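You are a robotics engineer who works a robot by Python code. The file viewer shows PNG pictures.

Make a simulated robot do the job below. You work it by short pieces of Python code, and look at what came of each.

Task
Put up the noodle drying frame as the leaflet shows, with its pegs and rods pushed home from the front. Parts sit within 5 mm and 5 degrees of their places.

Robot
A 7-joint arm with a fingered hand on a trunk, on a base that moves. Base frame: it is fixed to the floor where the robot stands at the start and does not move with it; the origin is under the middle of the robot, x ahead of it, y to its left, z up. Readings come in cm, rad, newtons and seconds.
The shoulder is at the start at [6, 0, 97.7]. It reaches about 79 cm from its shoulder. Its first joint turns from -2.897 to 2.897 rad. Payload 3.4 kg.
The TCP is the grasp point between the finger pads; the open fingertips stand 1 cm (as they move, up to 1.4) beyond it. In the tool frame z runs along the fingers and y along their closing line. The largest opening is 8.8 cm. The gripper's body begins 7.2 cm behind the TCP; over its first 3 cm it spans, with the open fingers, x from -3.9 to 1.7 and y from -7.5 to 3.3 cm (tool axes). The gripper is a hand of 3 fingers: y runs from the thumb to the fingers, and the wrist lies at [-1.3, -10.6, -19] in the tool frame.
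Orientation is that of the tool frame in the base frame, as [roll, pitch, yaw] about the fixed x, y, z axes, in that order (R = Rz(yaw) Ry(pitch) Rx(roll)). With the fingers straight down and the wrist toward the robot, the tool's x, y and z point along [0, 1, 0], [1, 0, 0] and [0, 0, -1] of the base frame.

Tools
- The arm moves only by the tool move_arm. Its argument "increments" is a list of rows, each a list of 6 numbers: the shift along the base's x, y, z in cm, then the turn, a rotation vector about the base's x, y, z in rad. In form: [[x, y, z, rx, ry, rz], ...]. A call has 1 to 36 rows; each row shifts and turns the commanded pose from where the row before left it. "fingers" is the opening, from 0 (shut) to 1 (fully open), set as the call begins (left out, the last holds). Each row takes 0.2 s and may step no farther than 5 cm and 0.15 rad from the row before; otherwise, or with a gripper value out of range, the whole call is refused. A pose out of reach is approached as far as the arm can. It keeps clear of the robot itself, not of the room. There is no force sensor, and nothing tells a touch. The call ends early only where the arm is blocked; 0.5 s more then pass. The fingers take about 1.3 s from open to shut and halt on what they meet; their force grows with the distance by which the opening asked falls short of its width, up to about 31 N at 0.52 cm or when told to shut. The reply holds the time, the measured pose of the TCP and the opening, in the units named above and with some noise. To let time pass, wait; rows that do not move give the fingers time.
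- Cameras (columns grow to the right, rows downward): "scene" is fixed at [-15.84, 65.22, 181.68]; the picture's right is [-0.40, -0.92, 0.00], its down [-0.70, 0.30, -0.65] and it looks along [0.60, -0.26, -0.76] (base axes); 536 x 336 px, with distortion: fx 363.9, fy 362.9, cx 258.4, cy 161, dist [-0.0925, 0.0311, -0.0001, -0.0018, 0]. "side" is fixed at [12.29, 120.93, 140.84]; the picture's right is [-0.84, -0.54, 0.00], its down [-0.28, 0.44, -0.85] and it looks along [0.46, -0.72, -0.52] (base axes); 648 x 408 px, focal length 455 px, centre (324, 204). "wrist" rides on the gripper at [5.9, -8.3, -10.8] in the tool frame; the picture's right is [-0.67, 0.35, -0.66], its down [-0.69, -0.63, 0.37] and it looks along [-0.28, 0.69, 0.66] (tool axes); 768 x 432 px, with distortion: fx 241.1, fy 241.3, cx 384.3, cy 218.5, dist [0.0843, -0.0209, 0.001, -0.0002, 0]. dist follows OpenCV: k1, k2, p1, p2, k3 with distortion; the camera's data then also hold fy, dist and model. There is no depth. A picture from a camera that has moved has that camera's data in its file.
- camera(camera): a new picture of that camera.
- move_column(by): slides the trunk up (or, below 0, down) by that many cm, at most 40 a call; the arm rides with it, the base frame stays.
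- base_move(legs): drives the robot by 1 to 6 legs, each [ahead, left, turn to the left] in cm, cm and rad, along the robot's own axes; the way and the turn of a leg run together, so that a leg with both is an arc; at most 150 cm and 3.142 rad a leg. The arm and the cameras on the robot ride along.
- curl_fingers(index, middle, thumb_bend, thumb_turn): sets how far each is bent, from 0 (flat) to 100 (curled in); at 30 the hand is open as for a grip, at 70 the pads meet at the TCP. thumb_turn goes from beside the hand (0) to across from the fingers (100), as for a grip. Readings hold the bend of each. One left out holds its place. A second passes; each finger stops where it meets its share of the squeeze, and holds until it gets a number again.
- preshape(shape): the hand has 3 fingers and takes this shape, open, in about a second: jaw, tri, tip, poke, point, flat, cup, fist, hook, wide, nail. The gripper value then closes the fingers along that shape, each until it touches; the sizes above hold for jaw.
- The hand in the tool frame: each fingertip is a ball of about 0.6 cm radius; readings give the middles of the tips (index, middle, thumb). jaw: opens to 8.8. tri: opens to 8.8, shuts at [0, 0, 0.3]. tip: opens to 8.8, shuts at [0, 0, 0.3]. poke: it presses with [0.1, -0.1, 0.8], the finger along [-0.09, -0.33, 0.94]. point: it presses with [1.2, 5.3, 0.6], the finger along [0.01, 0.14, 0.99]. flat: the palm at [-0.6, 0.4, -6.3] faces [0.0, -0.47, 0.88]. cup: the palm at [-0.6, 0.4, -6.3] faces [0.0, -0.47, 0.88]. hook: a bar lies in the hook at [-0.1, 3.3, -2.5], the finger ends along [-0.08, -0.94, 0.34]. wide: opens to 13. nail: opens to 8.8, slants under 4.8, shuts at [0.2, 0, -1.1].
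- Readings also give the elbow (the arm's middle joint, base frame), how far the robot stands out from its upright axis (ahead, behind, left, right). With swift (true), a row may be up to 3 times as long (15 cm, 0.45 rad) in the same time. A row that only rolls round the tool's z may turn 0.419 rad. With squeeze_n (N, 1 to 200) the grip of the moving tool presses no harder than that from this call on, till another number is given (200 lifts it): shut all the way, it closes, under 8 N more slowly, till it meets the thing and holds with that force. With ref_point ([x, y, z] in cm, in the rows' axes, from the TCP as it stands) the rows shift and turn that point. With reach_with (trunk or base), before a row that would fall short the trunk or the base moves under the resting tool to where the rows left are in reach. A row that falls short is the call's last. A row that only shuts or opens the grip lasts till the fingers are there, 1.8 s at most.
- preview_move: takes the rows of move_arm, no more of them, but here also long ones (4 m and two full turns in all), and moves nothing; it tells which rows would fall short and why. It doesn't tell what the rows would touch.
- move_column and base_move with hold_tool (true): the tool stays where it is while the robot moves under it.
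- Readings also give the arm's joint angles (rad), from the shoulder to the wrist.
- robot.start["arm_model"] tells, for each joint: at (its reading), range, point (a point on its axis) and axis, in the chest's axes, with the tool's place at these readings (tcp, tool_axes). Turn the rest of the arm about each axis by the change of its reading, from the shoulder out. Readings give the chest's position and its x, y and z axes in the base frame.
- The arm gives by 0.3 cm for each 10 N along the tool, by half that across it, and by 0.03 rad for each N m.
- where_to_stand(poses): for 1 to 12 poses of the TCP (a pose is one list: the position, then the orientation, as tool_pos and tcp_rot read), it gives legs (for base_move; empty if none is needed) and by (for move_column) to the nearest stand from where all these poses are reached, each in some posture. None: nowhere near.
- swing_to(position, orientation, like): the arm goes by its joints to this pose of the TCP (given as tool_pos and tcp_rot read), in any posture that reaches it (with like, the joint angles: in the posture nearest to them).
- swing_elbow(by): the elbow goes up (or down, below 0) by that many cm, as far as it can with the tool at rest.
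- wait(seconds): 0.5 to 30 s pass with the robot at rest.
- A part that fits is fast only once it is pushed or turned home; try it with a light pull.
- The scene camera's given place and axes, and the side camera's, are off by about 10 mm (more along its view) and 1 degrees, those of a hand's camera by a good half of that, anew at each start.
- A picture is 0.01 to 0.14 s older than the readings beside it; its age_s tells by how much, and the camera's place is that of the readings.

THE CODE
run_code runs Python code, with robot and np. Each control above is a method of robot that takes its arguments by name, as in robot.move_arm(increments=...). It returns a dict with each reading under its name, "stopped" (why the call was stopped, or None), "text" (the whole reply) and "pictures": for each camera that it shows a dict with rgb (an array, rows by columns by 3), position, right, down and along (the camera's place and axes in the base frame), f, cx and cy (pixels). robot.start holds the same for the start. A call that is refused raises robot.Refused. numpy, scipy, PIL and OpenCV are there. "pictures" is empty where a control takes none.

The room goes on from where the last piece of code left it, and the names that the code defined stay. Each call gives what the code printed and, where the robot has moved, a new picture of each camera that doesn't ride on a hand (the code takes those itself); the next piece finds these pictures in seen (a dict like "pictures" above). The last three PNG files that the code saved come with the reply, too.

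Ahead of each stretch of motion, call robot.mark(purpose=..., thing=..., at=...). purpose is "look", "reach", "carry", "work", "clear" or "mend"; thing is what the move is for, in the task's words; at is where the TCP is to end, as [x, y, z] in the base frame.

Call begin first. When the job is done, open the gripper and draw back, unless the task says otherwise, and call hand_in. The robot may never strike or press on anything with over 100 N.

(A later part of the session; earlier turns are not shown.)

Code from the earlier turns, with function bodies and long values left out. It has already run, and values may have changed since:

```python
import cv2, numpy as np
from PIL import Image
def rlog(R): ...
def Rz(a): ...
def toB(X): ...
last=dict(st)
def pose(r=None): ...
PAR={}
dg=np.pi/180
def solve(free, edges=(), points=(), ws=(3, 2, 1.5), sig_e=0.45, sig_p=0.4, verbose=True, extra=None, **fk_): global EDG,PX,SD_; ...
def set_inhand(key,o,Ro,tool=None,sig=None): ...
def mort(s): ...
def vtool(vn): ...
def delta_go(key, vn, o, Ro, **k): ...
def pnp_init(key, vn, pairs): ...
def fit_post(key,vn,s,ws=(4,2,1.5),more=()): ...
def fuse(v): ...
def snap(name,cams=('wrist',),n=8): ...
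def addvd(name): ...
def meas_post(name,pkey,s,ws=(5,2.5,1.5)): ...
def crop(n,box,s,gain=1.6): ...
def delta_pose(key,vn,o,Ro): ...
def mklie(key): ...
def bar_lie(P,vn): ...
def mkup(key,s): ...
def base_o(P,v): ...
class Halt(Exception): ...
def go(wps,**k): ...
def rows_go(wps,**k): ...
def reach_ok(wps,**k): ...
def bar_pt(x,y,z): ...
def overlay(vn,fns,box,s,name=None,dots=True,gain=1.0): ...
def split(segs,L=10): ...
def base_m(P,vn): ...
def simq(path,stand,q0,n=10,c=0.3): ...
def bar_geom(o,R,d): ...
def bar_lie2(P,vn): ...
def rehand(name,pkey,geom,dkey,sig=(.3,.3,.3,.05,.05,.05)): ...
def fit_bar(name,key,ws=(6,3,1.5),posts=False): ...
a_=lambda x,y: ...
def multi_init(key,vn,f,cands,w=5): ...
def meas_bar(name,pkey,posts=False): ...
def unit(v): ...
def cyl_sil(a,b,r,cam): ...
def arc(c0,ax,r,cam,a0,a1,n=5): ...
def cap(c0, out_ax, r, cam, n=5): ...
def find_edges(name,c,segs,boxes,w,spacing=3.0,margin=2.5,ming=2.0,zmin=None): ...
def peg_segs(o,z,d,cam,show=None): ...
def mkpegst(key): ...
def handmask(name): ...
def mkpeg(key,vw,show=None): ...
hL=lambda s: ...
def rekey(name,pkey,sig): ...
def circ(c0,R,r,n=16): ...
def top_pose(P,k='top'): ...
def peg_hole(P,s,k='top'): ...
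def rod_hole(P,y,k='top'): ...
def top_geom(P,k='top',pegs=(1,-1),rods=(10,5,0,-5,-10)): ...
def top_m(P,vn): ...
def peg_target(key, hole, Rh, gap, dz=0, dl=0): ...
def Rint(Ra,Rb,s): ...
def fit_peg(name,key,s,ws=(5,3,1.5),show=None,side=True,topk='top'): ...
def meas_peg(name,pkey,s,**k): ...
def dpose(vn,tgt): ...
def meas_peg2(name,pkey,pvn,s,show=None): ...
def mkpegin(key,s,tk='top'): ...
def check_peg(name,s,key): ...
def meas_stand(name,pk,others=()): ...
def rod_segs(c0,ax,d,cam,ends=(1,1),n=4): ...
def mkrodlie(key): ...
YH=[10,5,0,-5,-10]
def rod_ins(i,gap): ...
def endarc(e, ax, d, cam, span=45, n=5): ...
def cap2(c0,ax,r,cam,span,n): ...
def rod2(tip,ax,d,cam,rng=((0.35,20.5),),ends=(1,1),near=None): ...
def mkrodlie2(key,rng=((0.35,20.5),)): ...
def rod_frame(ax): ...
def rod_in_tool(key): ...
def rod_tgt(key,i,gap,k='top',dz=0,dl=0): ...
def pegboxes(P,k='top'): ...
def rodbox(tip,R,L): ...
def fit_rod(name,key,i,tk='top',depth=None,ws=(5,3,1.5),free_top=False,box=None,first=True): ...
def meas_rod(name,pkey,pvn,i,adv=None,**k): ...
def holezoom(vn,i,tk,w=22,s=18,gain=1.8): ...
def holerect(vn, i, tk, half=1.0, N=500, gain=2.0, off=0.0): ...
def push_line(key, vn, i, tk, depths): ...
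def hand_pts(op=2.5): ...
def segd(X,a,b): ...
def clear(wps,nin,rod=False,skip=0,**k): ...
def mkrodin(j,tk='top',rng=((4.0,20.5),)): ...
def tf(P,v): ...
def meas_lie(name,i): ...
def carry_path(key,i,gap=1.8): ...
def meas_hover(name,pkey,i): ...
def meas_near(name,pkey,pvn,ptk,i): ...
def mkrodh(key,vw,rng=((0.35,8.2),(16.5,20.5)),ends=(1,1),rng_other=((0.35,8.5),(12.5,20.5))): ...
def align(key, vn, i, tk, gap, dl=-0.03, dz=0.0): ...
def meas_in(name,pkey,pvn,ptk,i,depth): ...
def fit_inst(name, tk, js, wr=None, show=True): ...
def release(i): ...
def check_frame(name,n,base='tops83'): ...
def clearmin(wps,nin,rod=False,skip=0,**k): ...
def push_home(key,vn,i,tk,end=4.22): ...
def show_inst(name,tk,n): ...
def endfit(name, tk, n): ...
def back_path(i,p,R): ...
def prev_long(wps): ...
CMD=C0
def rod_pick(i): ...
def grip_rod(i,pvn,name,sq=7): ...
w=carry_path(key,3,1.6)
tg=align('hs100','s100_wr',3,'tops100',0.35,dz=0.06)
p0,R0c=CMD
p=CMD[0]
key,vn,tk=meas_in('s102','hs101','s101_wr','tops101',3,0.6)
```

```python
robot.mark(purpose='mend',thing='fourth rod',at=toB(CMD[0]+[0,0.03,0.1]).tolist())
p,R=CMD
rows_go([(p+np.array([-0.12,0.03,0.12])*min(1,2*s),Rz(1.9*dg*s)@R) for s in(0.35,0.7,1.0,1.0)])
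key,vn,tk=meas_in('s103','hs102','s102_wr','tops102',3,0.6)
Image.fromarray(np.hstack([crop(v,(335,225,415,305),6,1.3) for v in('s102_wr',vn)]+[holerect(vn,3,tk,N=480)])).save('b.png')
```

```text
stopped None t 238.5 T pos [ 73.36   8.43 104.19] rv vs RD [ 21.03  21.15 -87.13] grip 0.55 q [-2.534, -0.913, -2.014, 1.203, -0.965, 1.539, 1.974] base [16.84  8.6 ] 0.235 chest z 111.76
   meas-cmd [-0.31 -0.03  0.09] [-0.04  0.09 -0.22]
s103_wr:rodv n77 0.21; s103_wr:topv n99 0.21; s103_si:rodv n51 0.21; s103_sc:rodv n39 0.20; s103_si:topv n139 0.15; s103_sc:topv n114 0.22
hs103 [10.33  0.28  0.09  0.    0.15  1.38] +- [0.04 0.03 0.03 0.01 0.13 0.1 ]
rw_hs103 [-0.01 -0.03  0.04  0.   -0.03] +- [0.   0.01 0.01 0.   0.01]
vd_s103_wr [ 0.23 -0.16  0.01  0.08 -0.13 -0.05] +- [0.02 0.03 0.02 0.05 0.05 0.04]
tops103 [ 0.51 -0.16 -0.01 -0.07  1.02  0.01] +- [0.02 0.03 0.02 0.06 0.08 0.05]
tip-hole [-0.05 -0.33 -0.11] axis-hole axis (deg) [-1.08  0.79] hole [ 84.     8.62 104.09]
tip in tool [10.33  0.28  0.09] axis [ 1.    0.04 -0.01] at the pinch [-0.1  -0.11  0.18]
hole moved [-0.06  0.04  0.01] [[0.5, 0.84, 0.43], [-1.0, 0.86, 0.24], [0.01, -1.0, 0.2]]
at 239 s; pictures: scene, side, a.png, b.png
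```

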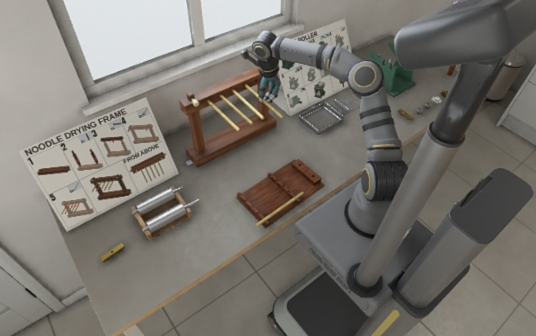

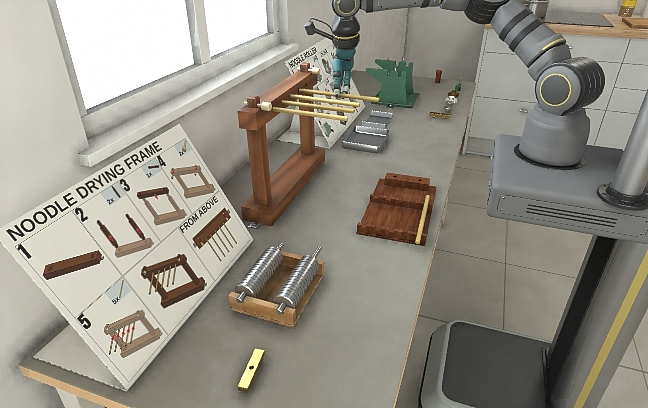

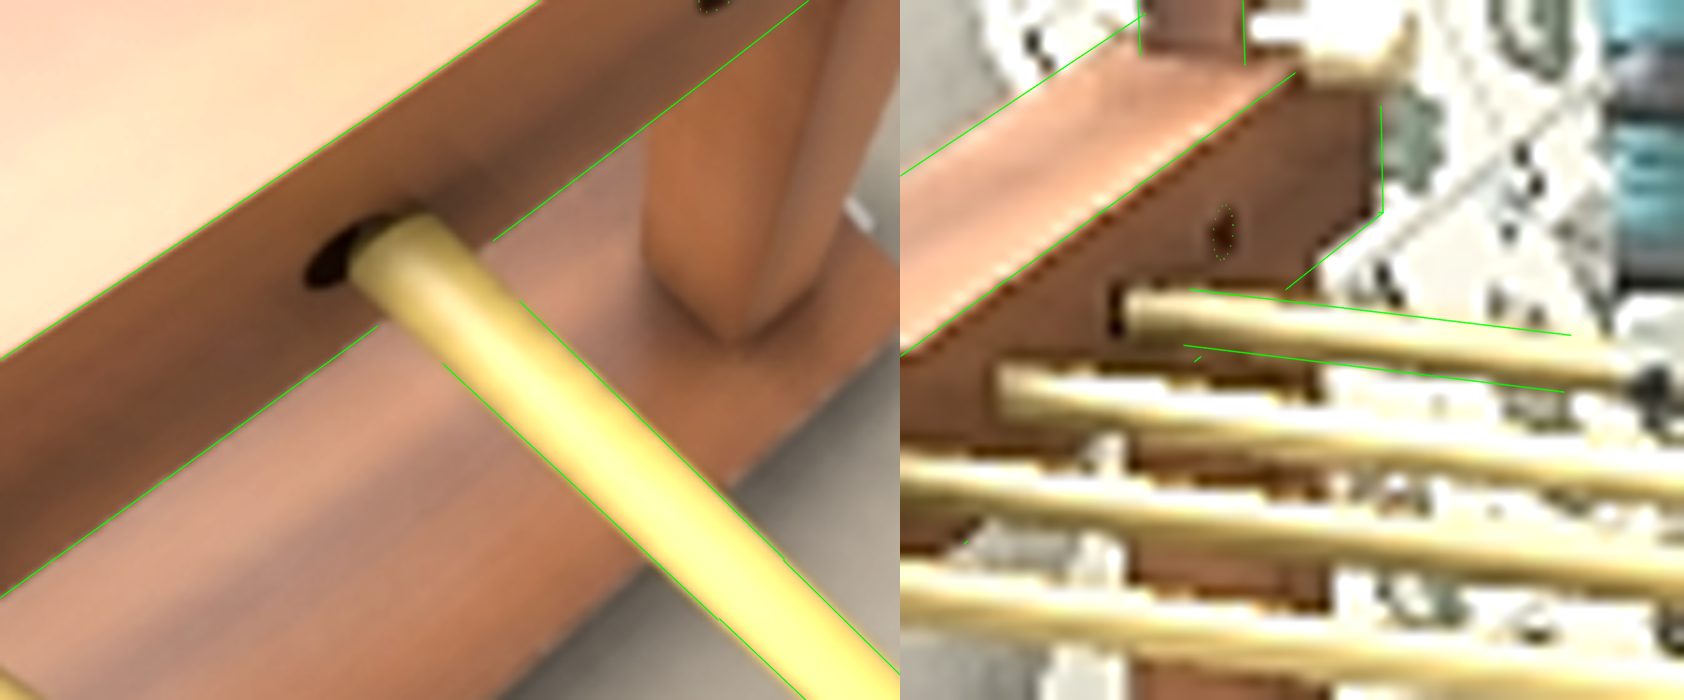

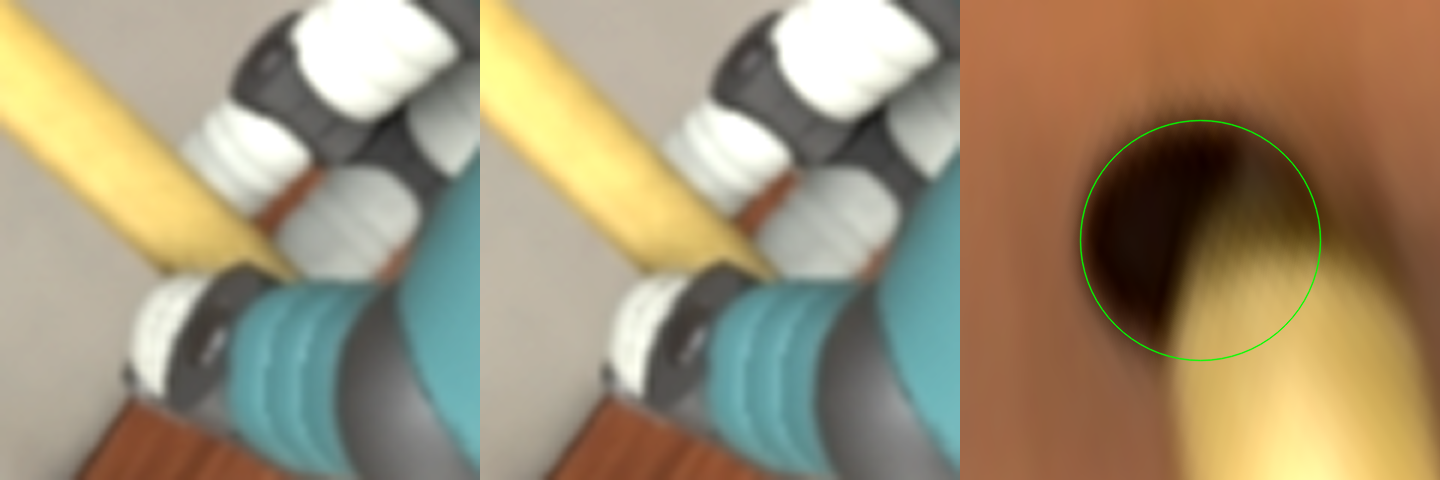

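```python
p,R=CMD
rows_go([(p+[-0.4,0,-0.02],None),(p+[-0.75,0,-0.04],None),(p+[-0.95,0,-0.05],None),(p+[-0.95,0,-0.05],None)])
key,vn,tk=meas_near('s104','hs103','s103_wr','tops101',3)
```

```text
stopped None t 239.7 T pos [ 72.53   8.63 104.18] rv vs RD [ 21.    21.16 -87.02] grip 0.55 q [-2.499, -0.887, -1.998, 1.262, -0.953, 1.524, 1.991] base [16.84  8.6 ] 0.235 chest z 111.76
   meas-cmd [-0.19  0.16  0.13] [-0.04  0.09 -0.11]
s104_wr:rodv n91 0.17; s104_wr:topv n115 0.26; s104_si:rodv n67 0.15; s104_sc:rodv n44 0.22; s104_si:topv n155 0.15; s104_sc:topv n127 0.25
hs104 [10.29  0.18  0.22  0.   -0.53 -0.55] +- [0.01 0.02 0.03 0.01 0.11 0.08]
rw_hs104 [-0.02 -0.03 -0.    0.   -0.03] +- [0.   0.   0.01 0.   0.01]
vd_s104_wr [ 0.21 -0.22  0.01  0.01 -0.04 -0.01] +- [0.02 0.03 0.02 0.08 0.06 0.05]
tops104 [ 0.12 -0.21 -0.03 -0.08 -0.05 -0.07] +- [0.02 0.03 0.02 0.06 0.09 0.05]
tip-hole [-0.5  -0.04 -0.06] axis-hole axis (deg) [-0.21 -0.55] hole [ 83.56   8.58 104.03]
tip in tool [10.29  0.18  0.22] axis [1.   0.03 0.  ] at the pinch [-0.1  -0.12  0.21]
[[0.5, 0.84, 0.43], [-1.0, 0.86, 0.24], [0.01, -1.0, 0.2]]
at 240 s; pictures: scene, side, a.png, b.png
```

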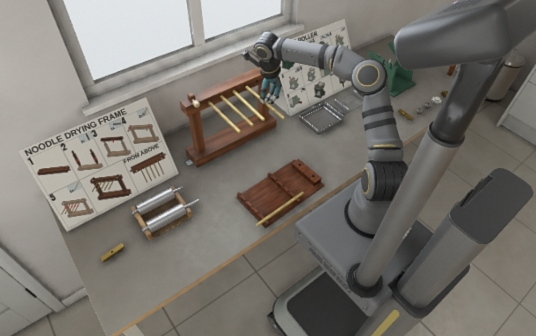

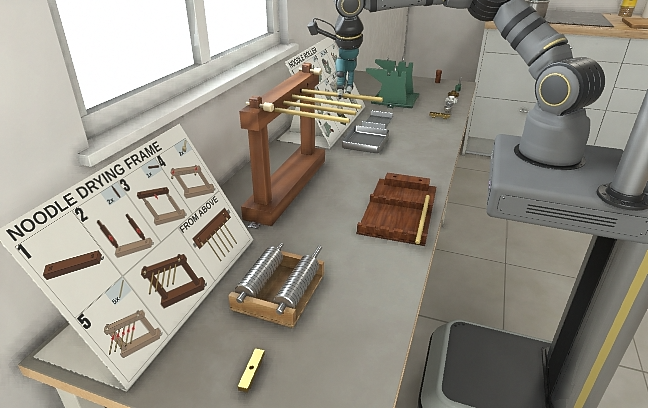

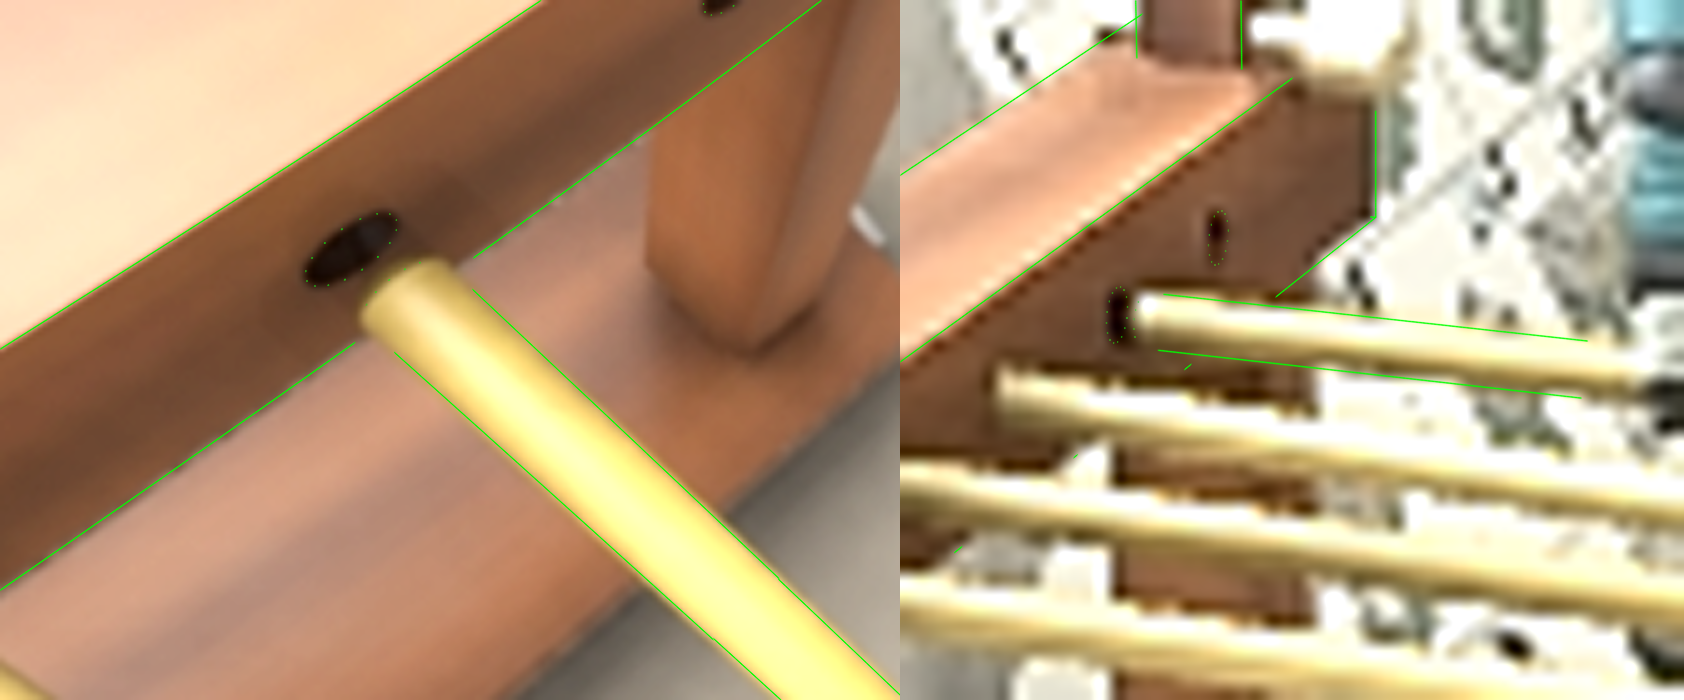

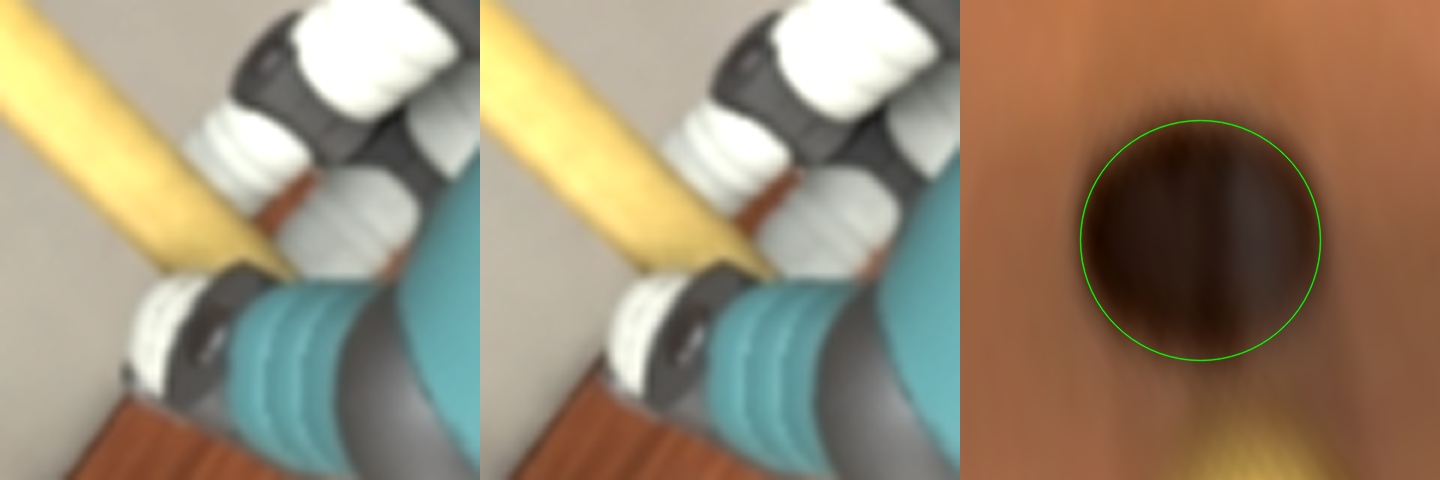

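```python
p,R=CMD
rows_go([(p+[0.28,0.08,0.06],None),(p+[0.47,0.1,0.07],None)])
key,vn,tk=meas_near('s105','hs104','s104_wr','tops104',3)
```

```text
stopped None t 240.4 T pos [ 72.98   8.59 104.34] rv vs RD [ 21.    21.16 -87.02] grip 0.55 q [-2.524, -0.901, -2.007, 1.225, -0.958, 1.538, 1.981] base [16.84  8.6 ] 0.235 chest z 111.76
   meas-cmd [-0.21  0.02  0.22] [-0.04  0.09 -0.11]
s105_wr:rodv n91 0.17; s105_wr:topv n104 0.09; s105_si:rodv n66 0.20; s105_sc:rodv n44 0.20; s105_si:topv n138 0.14; s105_sc:topv n113 0.24
hs105 [10.28  0.2   0.25  0.   -0.04  0.03] +- [0.01 0.02 0.03 0.01 0.11 0.08]
rw_hs105 [-0.01 -0.02 -0.    0.   -0.03] +- [0.   0.   0.01 0.   0.01]
vd_s105_wr [ 0.29 -0.12  0.02  0.01 -0.01 -0.01] +- [0.02 0.03 0.02 0.08 0.06 0.05]
tops105 [ 0.14 -0.22 -0.04 -0.11 -0.18 -0.04] +- [0.02 0.03 0.02 0.06 0.08 0.05]
tip-hole [-0.04  0.06  0.03] axis-hole axis (deg) [-0.17 -0.81] hole [ 83.58   8.57 104.02]
tip in tool [10.28  0.2   0.25] axis [1.   0.03 0.  ] at the pinch [-0.1  -0.1   0.24]
[[0.5, 0.84, 0.43], [-1.0, 0.86, 0.24], [0.01, -1.0, 0.2]]
at 240 s; pictures: scene, side, a.png, b.png
```

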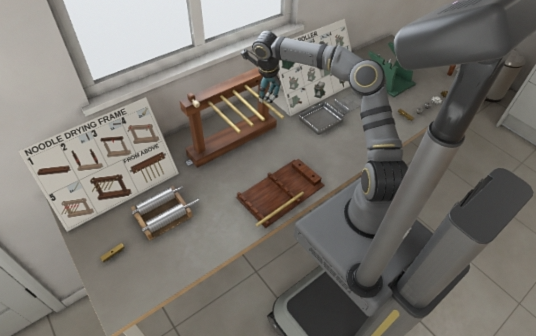

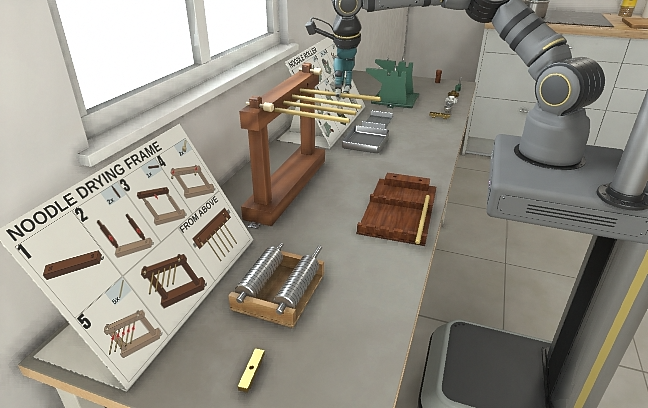

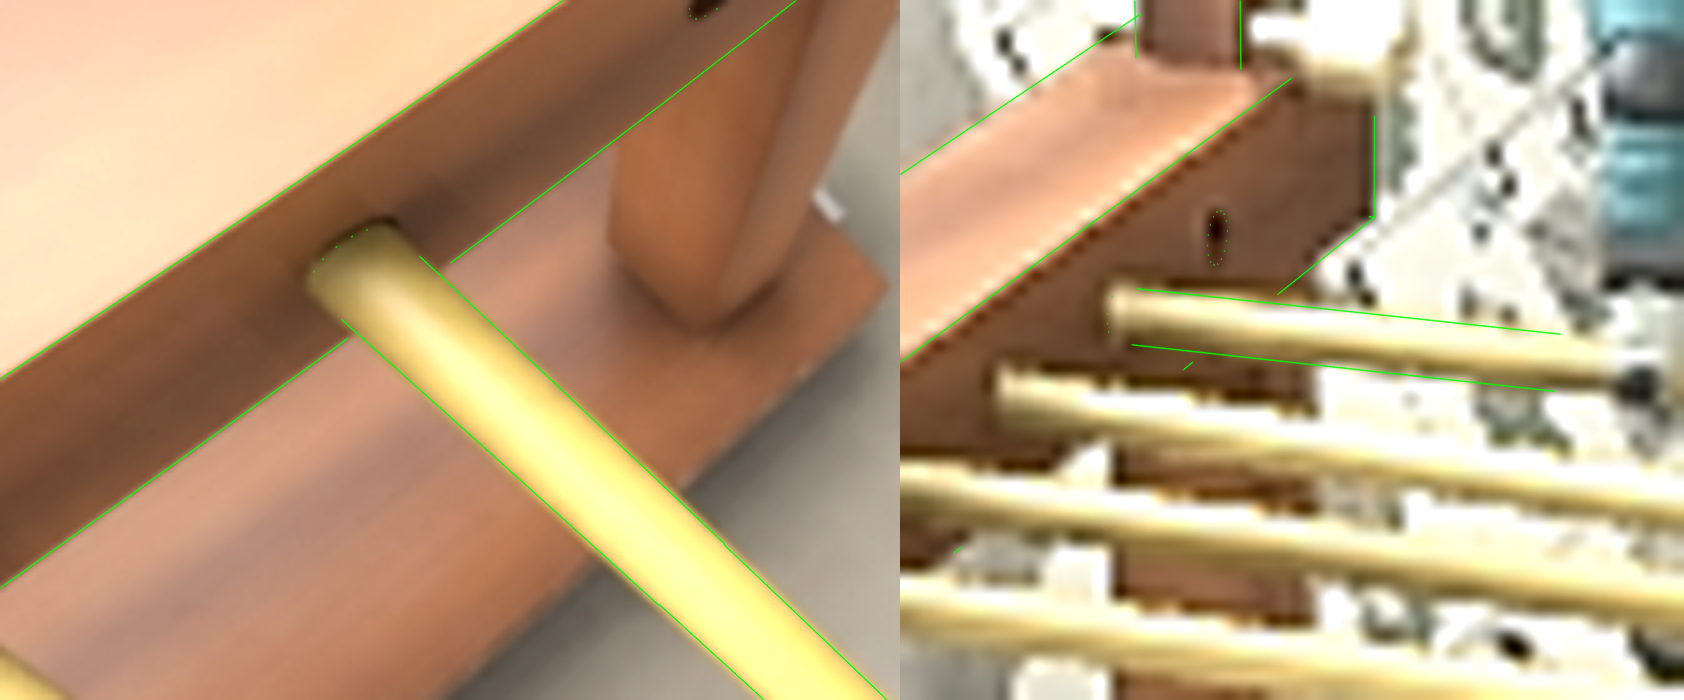

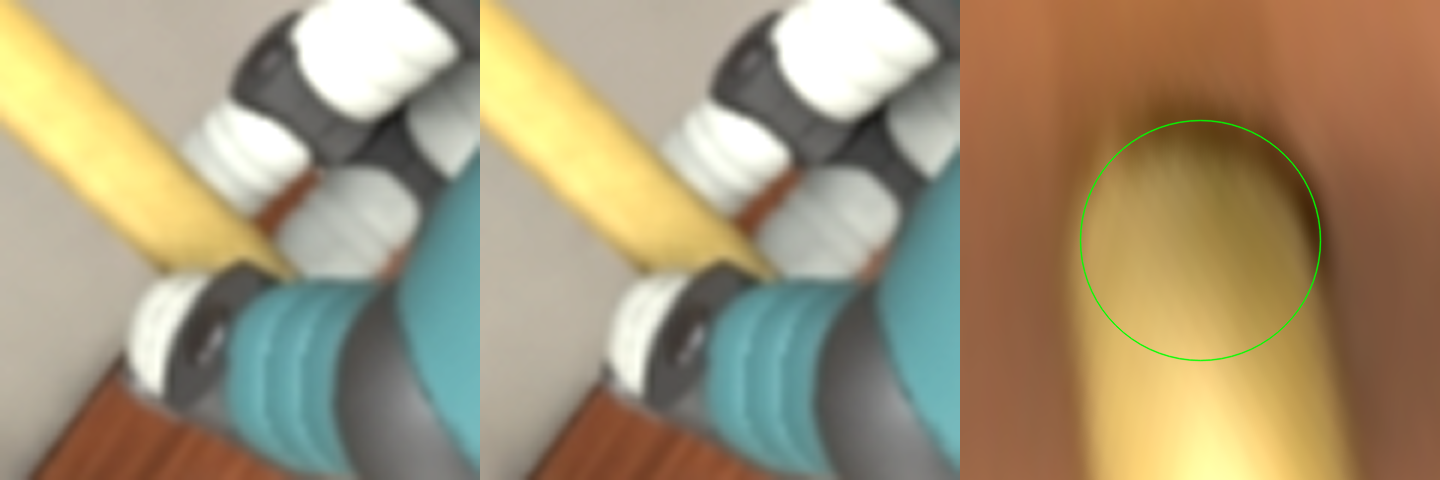

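```python
robot.mark(purpose='work',thing='fourth rod',at=toB(CMD[0]+[4.2,0,0]).tolist())
p=CMD[0]
rows_go([(p+d,None) for d in([0.08,-0.05,-0.02],[0.22,-0.06,-0.02],[0.45,-0.06,-0.03],[0.68,-0.06,-0.04])])
key,vn,tk=meas_in('s106','hs105','s105_wr','tops105',3,0.6)
Image.fromarray(np.hstack([crop(v,(335,225,415,305),6,1.3) for v in('s105_wr',vn)]+[holerect(vn,3,tk,N=480)])).save('b.png')
```

```text
stopped None t 241.5 T pos [ 73.58   8.55 104.28] rv vs RD [ 20.96  21.21 -87.03] grip 0.55 q [-2.546, -0.92, -2.018, 1.183, -0.969, 1.546, 1.967] base [16.84  8.6 ] 0.235 chest z 111.76
   meas-cmd [-0.29  0.04  0.2 ] [-0.04  0.15 -0.11]
s106_wr:rodv n85 0.13; s106_wr:topv n112 0.08; s106_si:rodv n55 0.18; s106_sc:rodv n39 0.23; s106_si:topv n138 0.14; s106_sc:topv n109 0.22
hs106 [10.26  0.07  0.22 -0.    0.18 -0.71] +- [0.04 0.03 0.03 0.01 0.13 0.09]
rw_hs106 [-0.01 -0.02 -0.01  0.   -0.03] +- [0.   0.   0.01 0.   0.01]
vd_s106_wr [ 0.24 -0.19 -0.03  0.    0.01  0.01] +- [0.02 0.03 0.02 0.05 0.05 0.04]
tops106 [ 0.13 -0.19 -0.03 -0.09 -0.2  -0.05] +- [0.02 0.03 0.02 0.06 0.08 0.05]
tip-hole [ 0.53  0.   -0.  ] axis-hole axis (deg) [ 0.37 -0.36] hole [ 83.57   8.6  104.02]
tip in tool [10.26  0.07  0.22] axis [ 1.    0.02 -0.  ] at the pinch [-0.1  -0.1   0.24]
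hole moved [-0.01  0.03  0.  ] [[0.5, 0.84, 0.43], [-1.0, 0.86, 0.24], [0.01, -1.0, 0.2]]
at 242 s; pictures: scene, side, a.png, b.png
```

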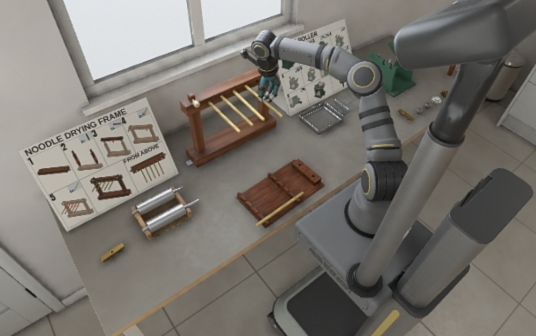

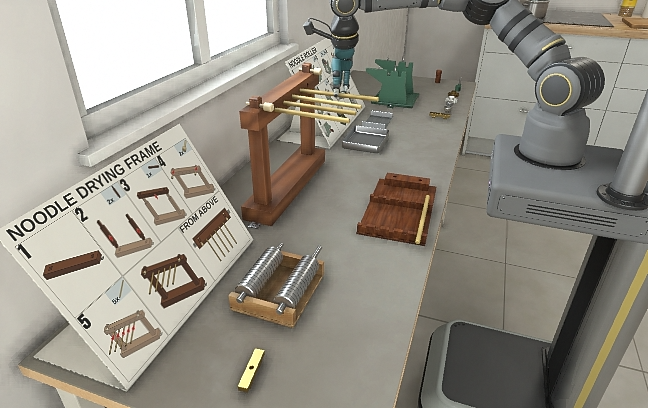

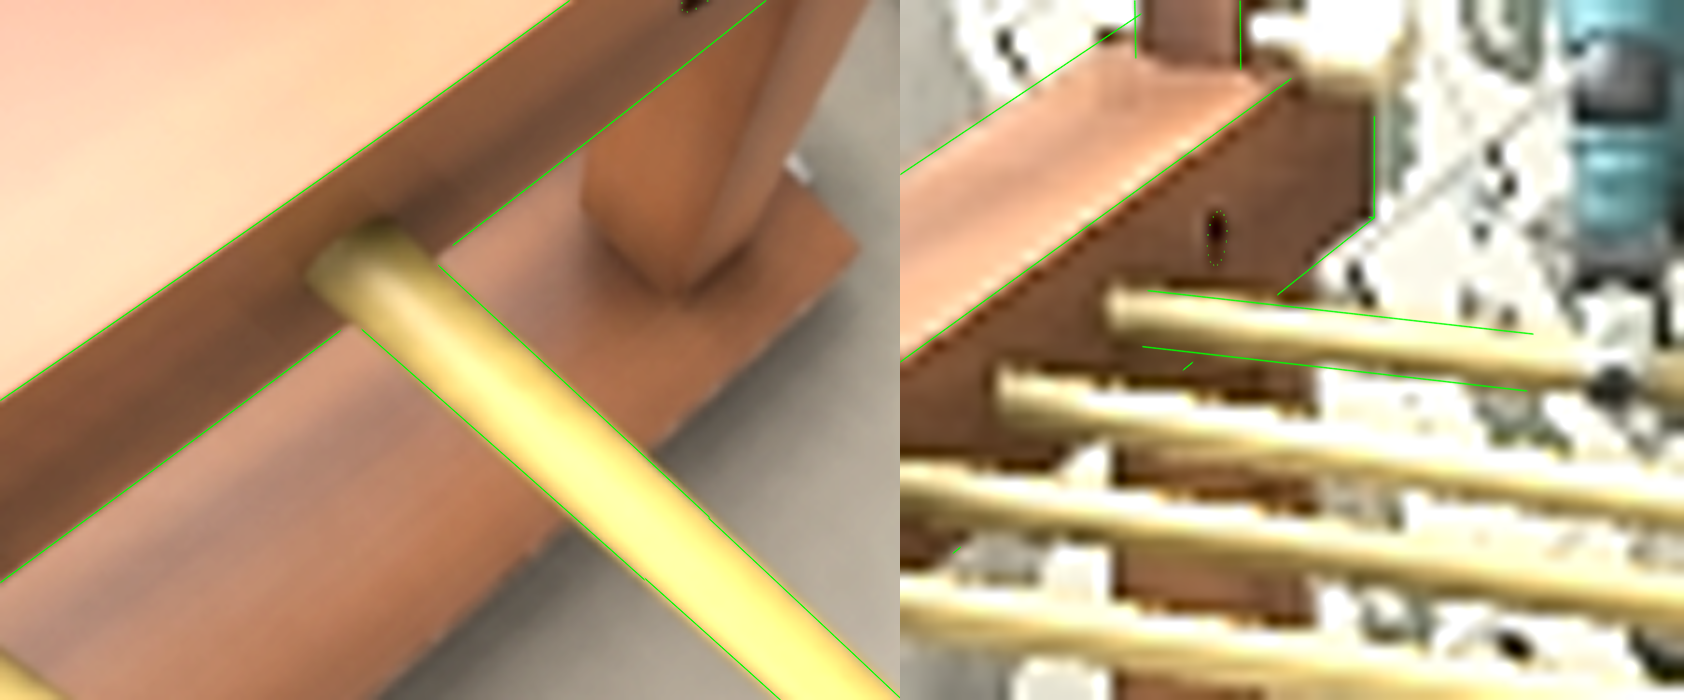

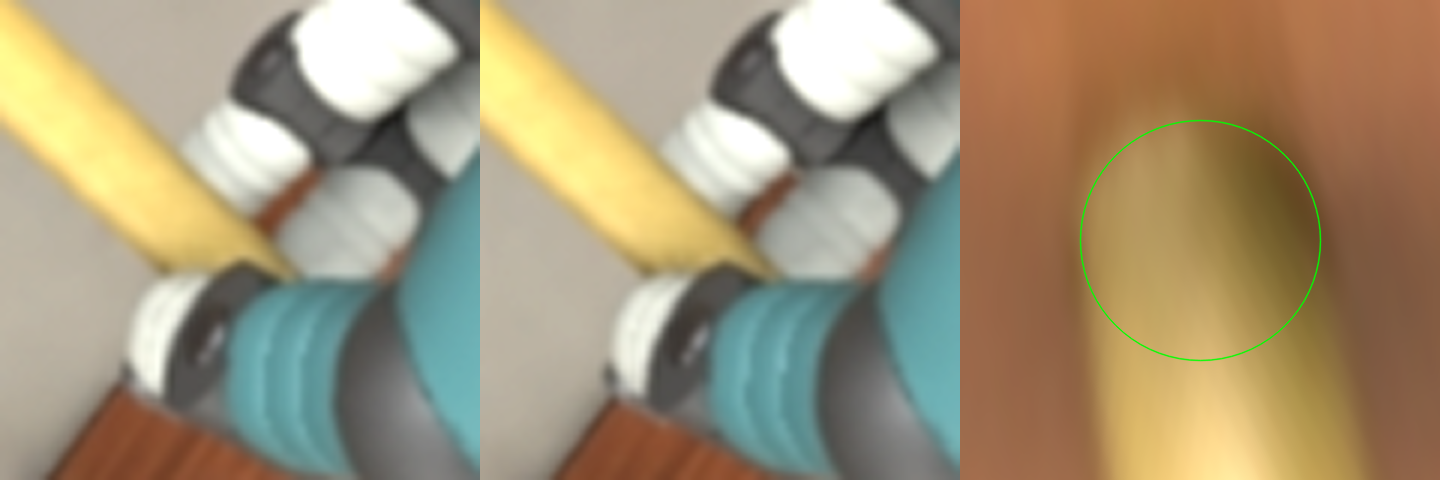

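```python
reach_ok([(CMD[0]+[3.8,0,0.1],None)],step=0.6)
push_home('hs106','s106_wr',3,'tops106')
key,vn,tk=meas_in('s107','hs106','s106_wr','tops106',3,3.5)
PAR['tops107b']=PAR['tops84'].copy();PAR['tops107b'][0]=0.64+(rod_hole(PAR,YH[3],'tops107')[0][0]-84.13)
endfit('s107','tops107b',4)
```

```text
8 rows; every row is in reach
stopped None t 243.5 T pos [ 77.29   8.55 104.4 ] rv vs RD [ 20.96  21.21 -87.03] grip 0.49 q [-2.73, -1.045, -2.077, 0.848, -1.028, 1.635, 1.857] base [16.84  8.6 ] 0.235 chest z 111.76
   meas-cmd [-0.27 -0.02  0.19] [-0.04  0.15 -0.11]
s107_wr:rodv n81 0.08; s107_wr:topv n178 0.24; s107_si:rodv n48 0.20; s107_sc:rodv n29 0.21; s107_si:topv n132 0.18; s107_sc:topv n94 0.17
hs107 [ 9.93  0.06  0.29  0.   -0.67 -0.09] +- [0.06 0.03 0.04 0.01 0.17 0.13]
rw_hs107 [-0.02 -0.03 -0.02  0.   -0.03] +- [0.01 0.01 0.01 0.   0.01]
vd_s107_wr [ 0.29 -0.16  0.   -0.03 -0.    0.04] +- [0.02 0.03 0.02 0.05 0.06 0.04]
tops107 [ 0.62 -0.19 -0.03 -0.03  0.94  0.01] +- [0.02 0.03 0.02 0.05 0.09 0.05]
tip-hole [3.37 0.02 0.03] axis-hole axis (deg) [0.71 0.16] hole [ 84.11   8.59 104.07]
tip in tool [9.93 0.06 0.29] axis [1.   0.01 0.01] at the pinch [-0.1  -0.09  0.2 ]
hole moved [ 0.54 -0.01  0.05] [[0.52, 0.66, 0.43], [-1.0, 0.86, 0.24], [-0.2, -0.95, 0.23]]
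s107_si:in0 n51 0.21; s107_sc:in0 n27 0.25
in0 [ 3.42  0.02  0.02 -0.01 -0.  ] +- [0.06 0.   0.   0.02 0.02]
s107_si:in1 n44 0.17; s107_sc:in1 n27 0.57
in1 [ 3.49  0.03  0.02 -0.01 -0.  ] +- [0.06 0.   0.   0.02 0.02]
s107_si:in2 n42 0.22; s107_sc:in2 n27 0.25
in2 [ 3.47 -0.01  0.02 -0.   -0.  ] +- [0.06 0.   0.   0.02 0.02]
s107_si:in3 n44 0.25; s107_sc:in3 n27 0.33
in3 [ 3.37  0.02 -0.   -0.01  0.01] +- [0.06 0.01 0.   0.02 0.02]
at 244 s; pictures: scene, side, a.png
```

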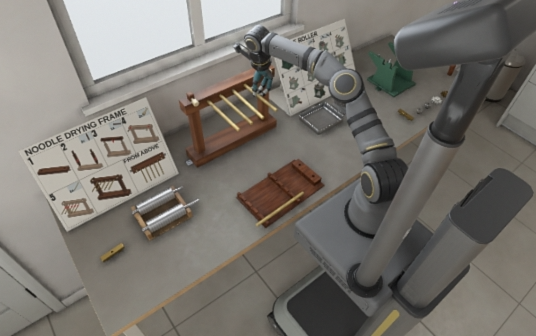

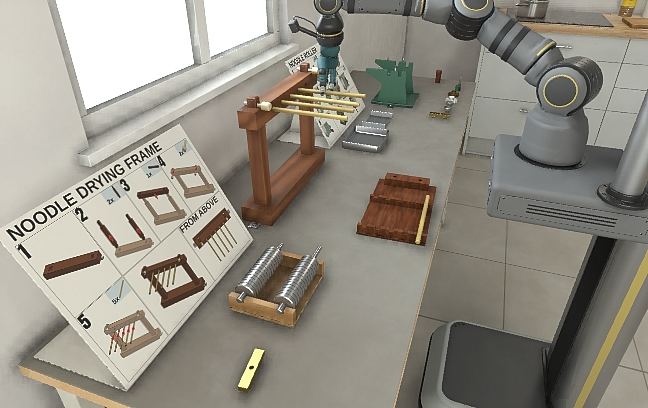

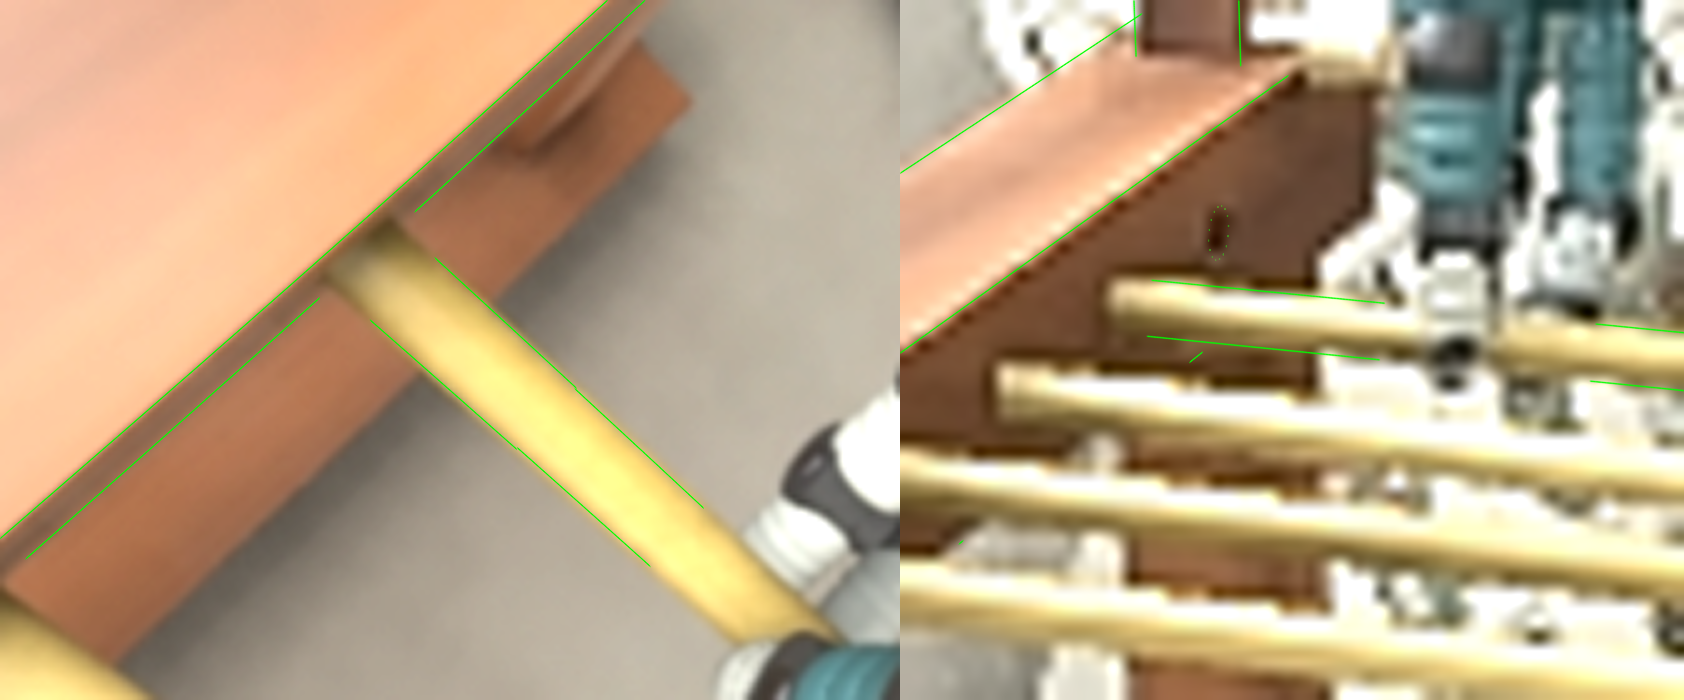

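```python
C0=list(CMD);CMD=[CMD[0]-[0.7,0.05,0.12],CMD[1]]
w=back_path(4,*CMD)
try: clearmin(w,4,skip=3,step=3,rstep=.14)
finally: CMD=C0
reach_ok(w,step=3,rstep=.14)
release(3)
w=back_path(4,*CMD);reach_ok(w,step=3,rstep=.14)
robot.mark(purpose='reach',thing='fifth rod',at=toB(rod_pick(4)[0]).tolist())
go(w,step=3,rstep=.14)
vn=meas_lie('s108',4)
check_frame('s108',4,'tops106')
```

```text
clearance [ 0.6  1.4  2.8  3.1  2.9  2.8  3.   4.1  4.9  5.1  6.   7.1  7.3  7.3  7.6  8.1  9.4 11.4 12.4 12.3]
20 rows; every row is in reach
stopped None t 244.5 T pos [ 76.64   8.47 104.15] rv vs RD [ 21.    21.16 -87.02] grip 0.42 q [-2.686, -1.019, -2.065, 0.934, -1.016, 1.611, 1.888] base [16.84  8.6 ] 0.235 chest z 111.76
   meas-cmd [-0.22 -0.05  0.06] [-0.04  0.09 -0.11]
stopped None t 245.9 T pos [ 76.63   8.45 104.16] rv vs RD [ 21.    21.16 -87.02] grip 2.44 q [-2.686, -1.019, -2.065, 0.934, -1.016, 1.611, 1.887] base [16.84  8.6 ] 0.235 chest z 111.76
   meas-cmd [-0.23 -0.07  0.07] [-0.04  0.09 -0.11]
20 rows; every row is in reach
stopped None t 250.4 T pos [47.78 20.44 83.96] rv vs RD [-0.61 27.02  2.31] grip 2.36 q [-2.433, -0.866, -2.046, 2.421, -1.58, 0.759, 1.583] base [16.84  8.6 ] 0.235 chest z 111.67
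   meas-cmd [-0.46  0.1   0.03] [-0.06  0.02 -0.18]
s108_wr:rod4 n72 0.18; s108_si:rod4 n38 0.24; s108_sc:rod4 n46 0.19
rod4 [47.71 20.21 80.63  0.05] +- [0.02 0.04 0.02 0.  ]
vd_s108_wr [0.05 0.06 0.01 0.01 0.   0.05] +- [0.02 0.05 0.03 0.11 0.11 0.12]
rod centre in tool [-0.25  1.42  3.  ]
s108_si:tf n78 0.15; s108_sc:tf n91 0.17
tops108 [ 0.13 -0.16 -0.04 -0.05 -0.43 -0.04] +- [0.03 0.04 0.02 0.07 0.42 0.08]
s108_si:in0 n70 0.18; s108_sc:in0 n41 0.26; s108_si:in1 n60 0.11; s108_sc:in1 n41 0.35; s108_si:in2 n63 1.01; s108_sc:in2 n37 0.21; s108_si:in3 n61 0.22; s108_sc:in3 n39 0.21
in0 [ 3.47  0.02  0.02 -0.04  0.01] +- [0.05 0.   0.   0.04 0.03]
in1 [ 3.49  0.03  0.02 -0.04 -0.01] +- [0.06 0.01 0.   0.04 0.03]
in2 [ 3.18 -0.03 -0.03  0.   -0.06] +- [0.07 0.01 0.   0.04 0.03]
in3 [ 3.28  0.01  0.02 -0.02 -0.02] +- [0.06 0.01 0.   0.04 0.03]
at 250 s; pictures: scene, side, a.png
```

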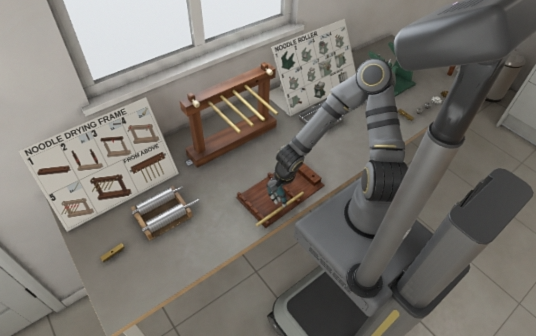

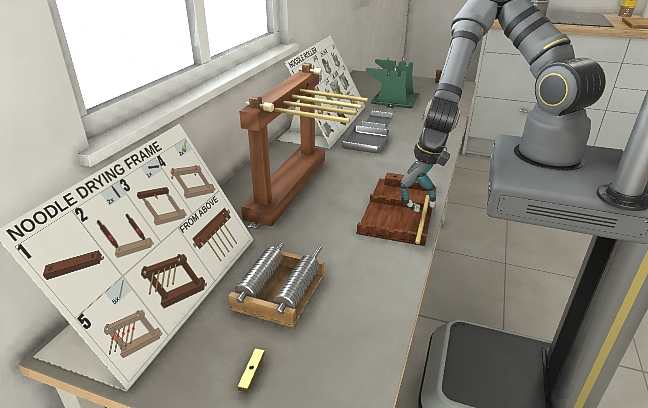

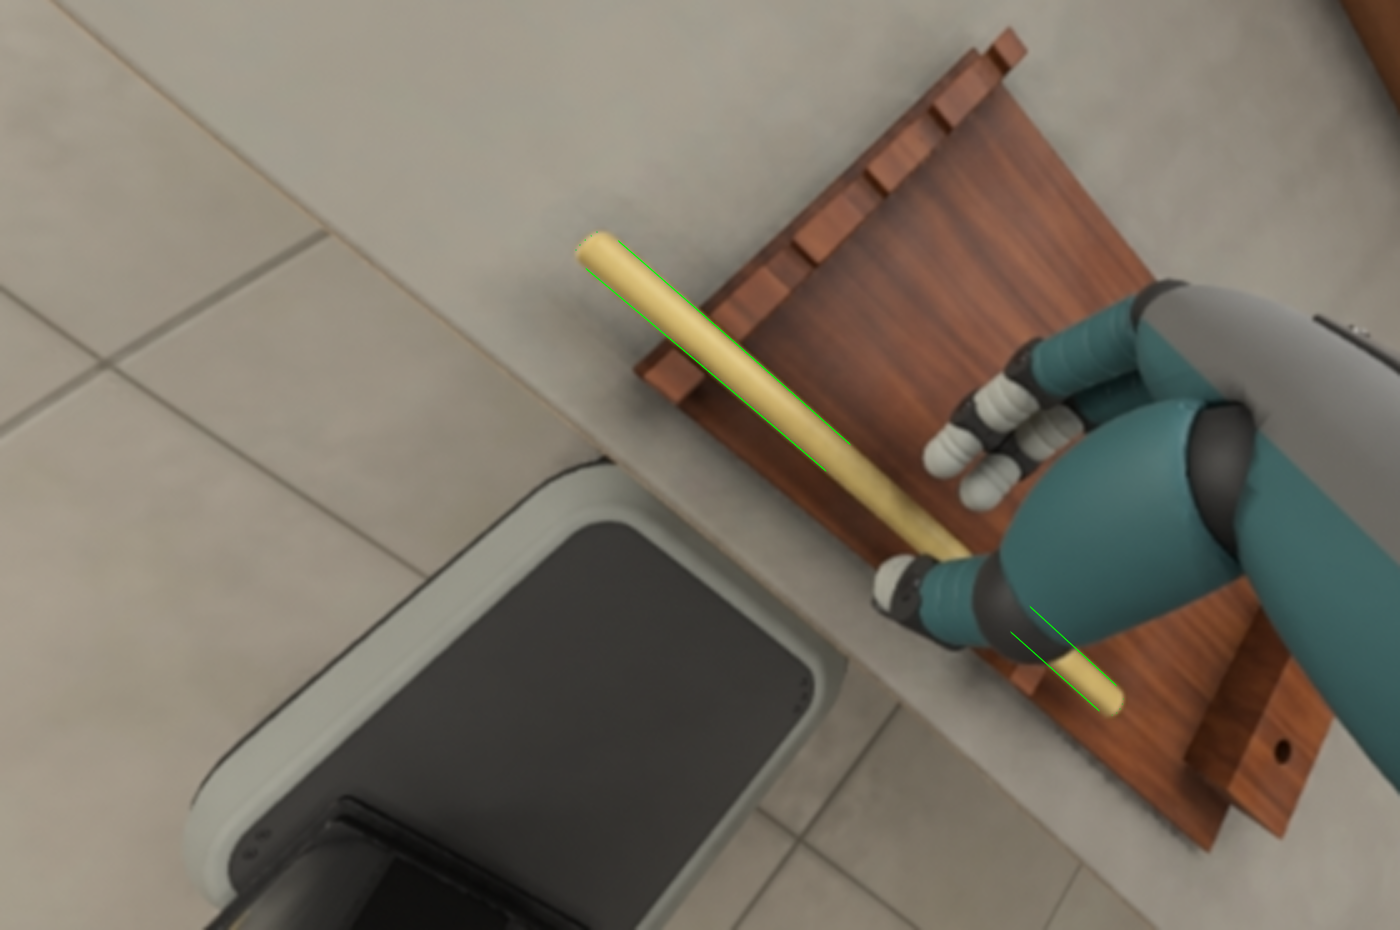

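```python
tg=dpose('s108_wr',rod_pick(4));print(tg[0]-CMD[0])
go([(tg[0]+[-0.12,0,0],tg[1])],step=1.0)
p,R=pose();e=rod_pick(4)[0]-(p+PAR['vd_s108_wr'][:3]);print('left to go',e)
rows_go([(CMD[0]+(e*[1,0,1] if np.abs(e*[1,0,1]).max()>0.15 else 0),None)],fingers=0.0,squeeze_n=7)
name='s109';snap(name,('wrist','side','scene'));vn=name+'_wr';key='h'+name
PAR['vd_'+vn]=PAR['vd_s108_wr'].copy()
x=PAR['rod4'];ax=Rz(x[3])@np.array([0,1.,0])
set_inhand(key,x[:3]+ax*PAR['d_rod2'][1]/2,rod_frame(ax),vtool(vn),np.array([.15,.3,.3,1e-4,.03,.03]))
f=mkrodh(key,vn)
solve([key],edges=[(vn,f),(name+'_si',f),(name+'_sc',f)],ws=(5,3,1.5),margin=1.0,spacing=2,verbose=2)
rod_in_tool(key);print(last['fingertips'],last['bend'])
overlay(vn,[f],(180,100,520,400),3,'a.png',dots=False,gain=1.2)
w=carry_path(key,4,1.4);clearmin(w,4,rod=True,step=2.8,rstep=.14);reach_ok(w+[(w[-1][0]+[6.0,0,0],None)],step=2.8,rstep=.14)
```

```text
[ 0.07 -0.15 -3.23]
stopped None t 252.0 T pos [48.04 20.16 80.91] rv vs RD [-0.99 27.01  2.87] grip 2.36 q [-2.468, -1.004, -2.133, 2.386, -1.758, 0.798, 1.651] base [16.84  8.6 ] 0.235 chest z 111.71
   meas-cmd [-0.15 -0.02  0.2 ] [-0.38  0.06  0.14]
left to go [-0.22  0.1  -0.19]
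stopped None t 252.8 T pos [47.71 20.15 80.72] rv vs RD [-0.99 27.01  2.87] grip 0.64 q [-2.47, -1.005, -2.138, 2.391, -1.77, 0.798, 1.663] base [16.84  8.6 ] 0.235 chest z 111.71
   meas-cmd [-0.26 -0.02  0.21] [-0.38  0.06  0.14]
s109_wr:hs109 n88 0.18; s109_si:hs109 n38 0.18; s109_sc:hs109 n48 0.24
hs109 [10.4   0.05 -0.01  0.    0.11  0.06] +- [0.01 0.03 0.03 0.01 0.13 0.1 ]
tip in tool [10.4   0.05 -0.01] axis [ 1.    0.   -0.01] at the pinch [-0.1   0.01  0.07]
[[0.55, 1.06, 0.31], [-0.87, 0.97, 0.37], [0.06, -0.99, 0.23]] [65.0, 66.0, 68.0, 100.0]
clearance [12.5 12.4 12.5 12.1 10.8 10.4  9.9  9.8  9.8  8.4  7.   4.5  4.   4.1  4.1  4.1  3.3  2.4  2.3  2.2  2.2]
23 rows; every row is in reach
at 253 s; pictures: scene, side, a.png
```

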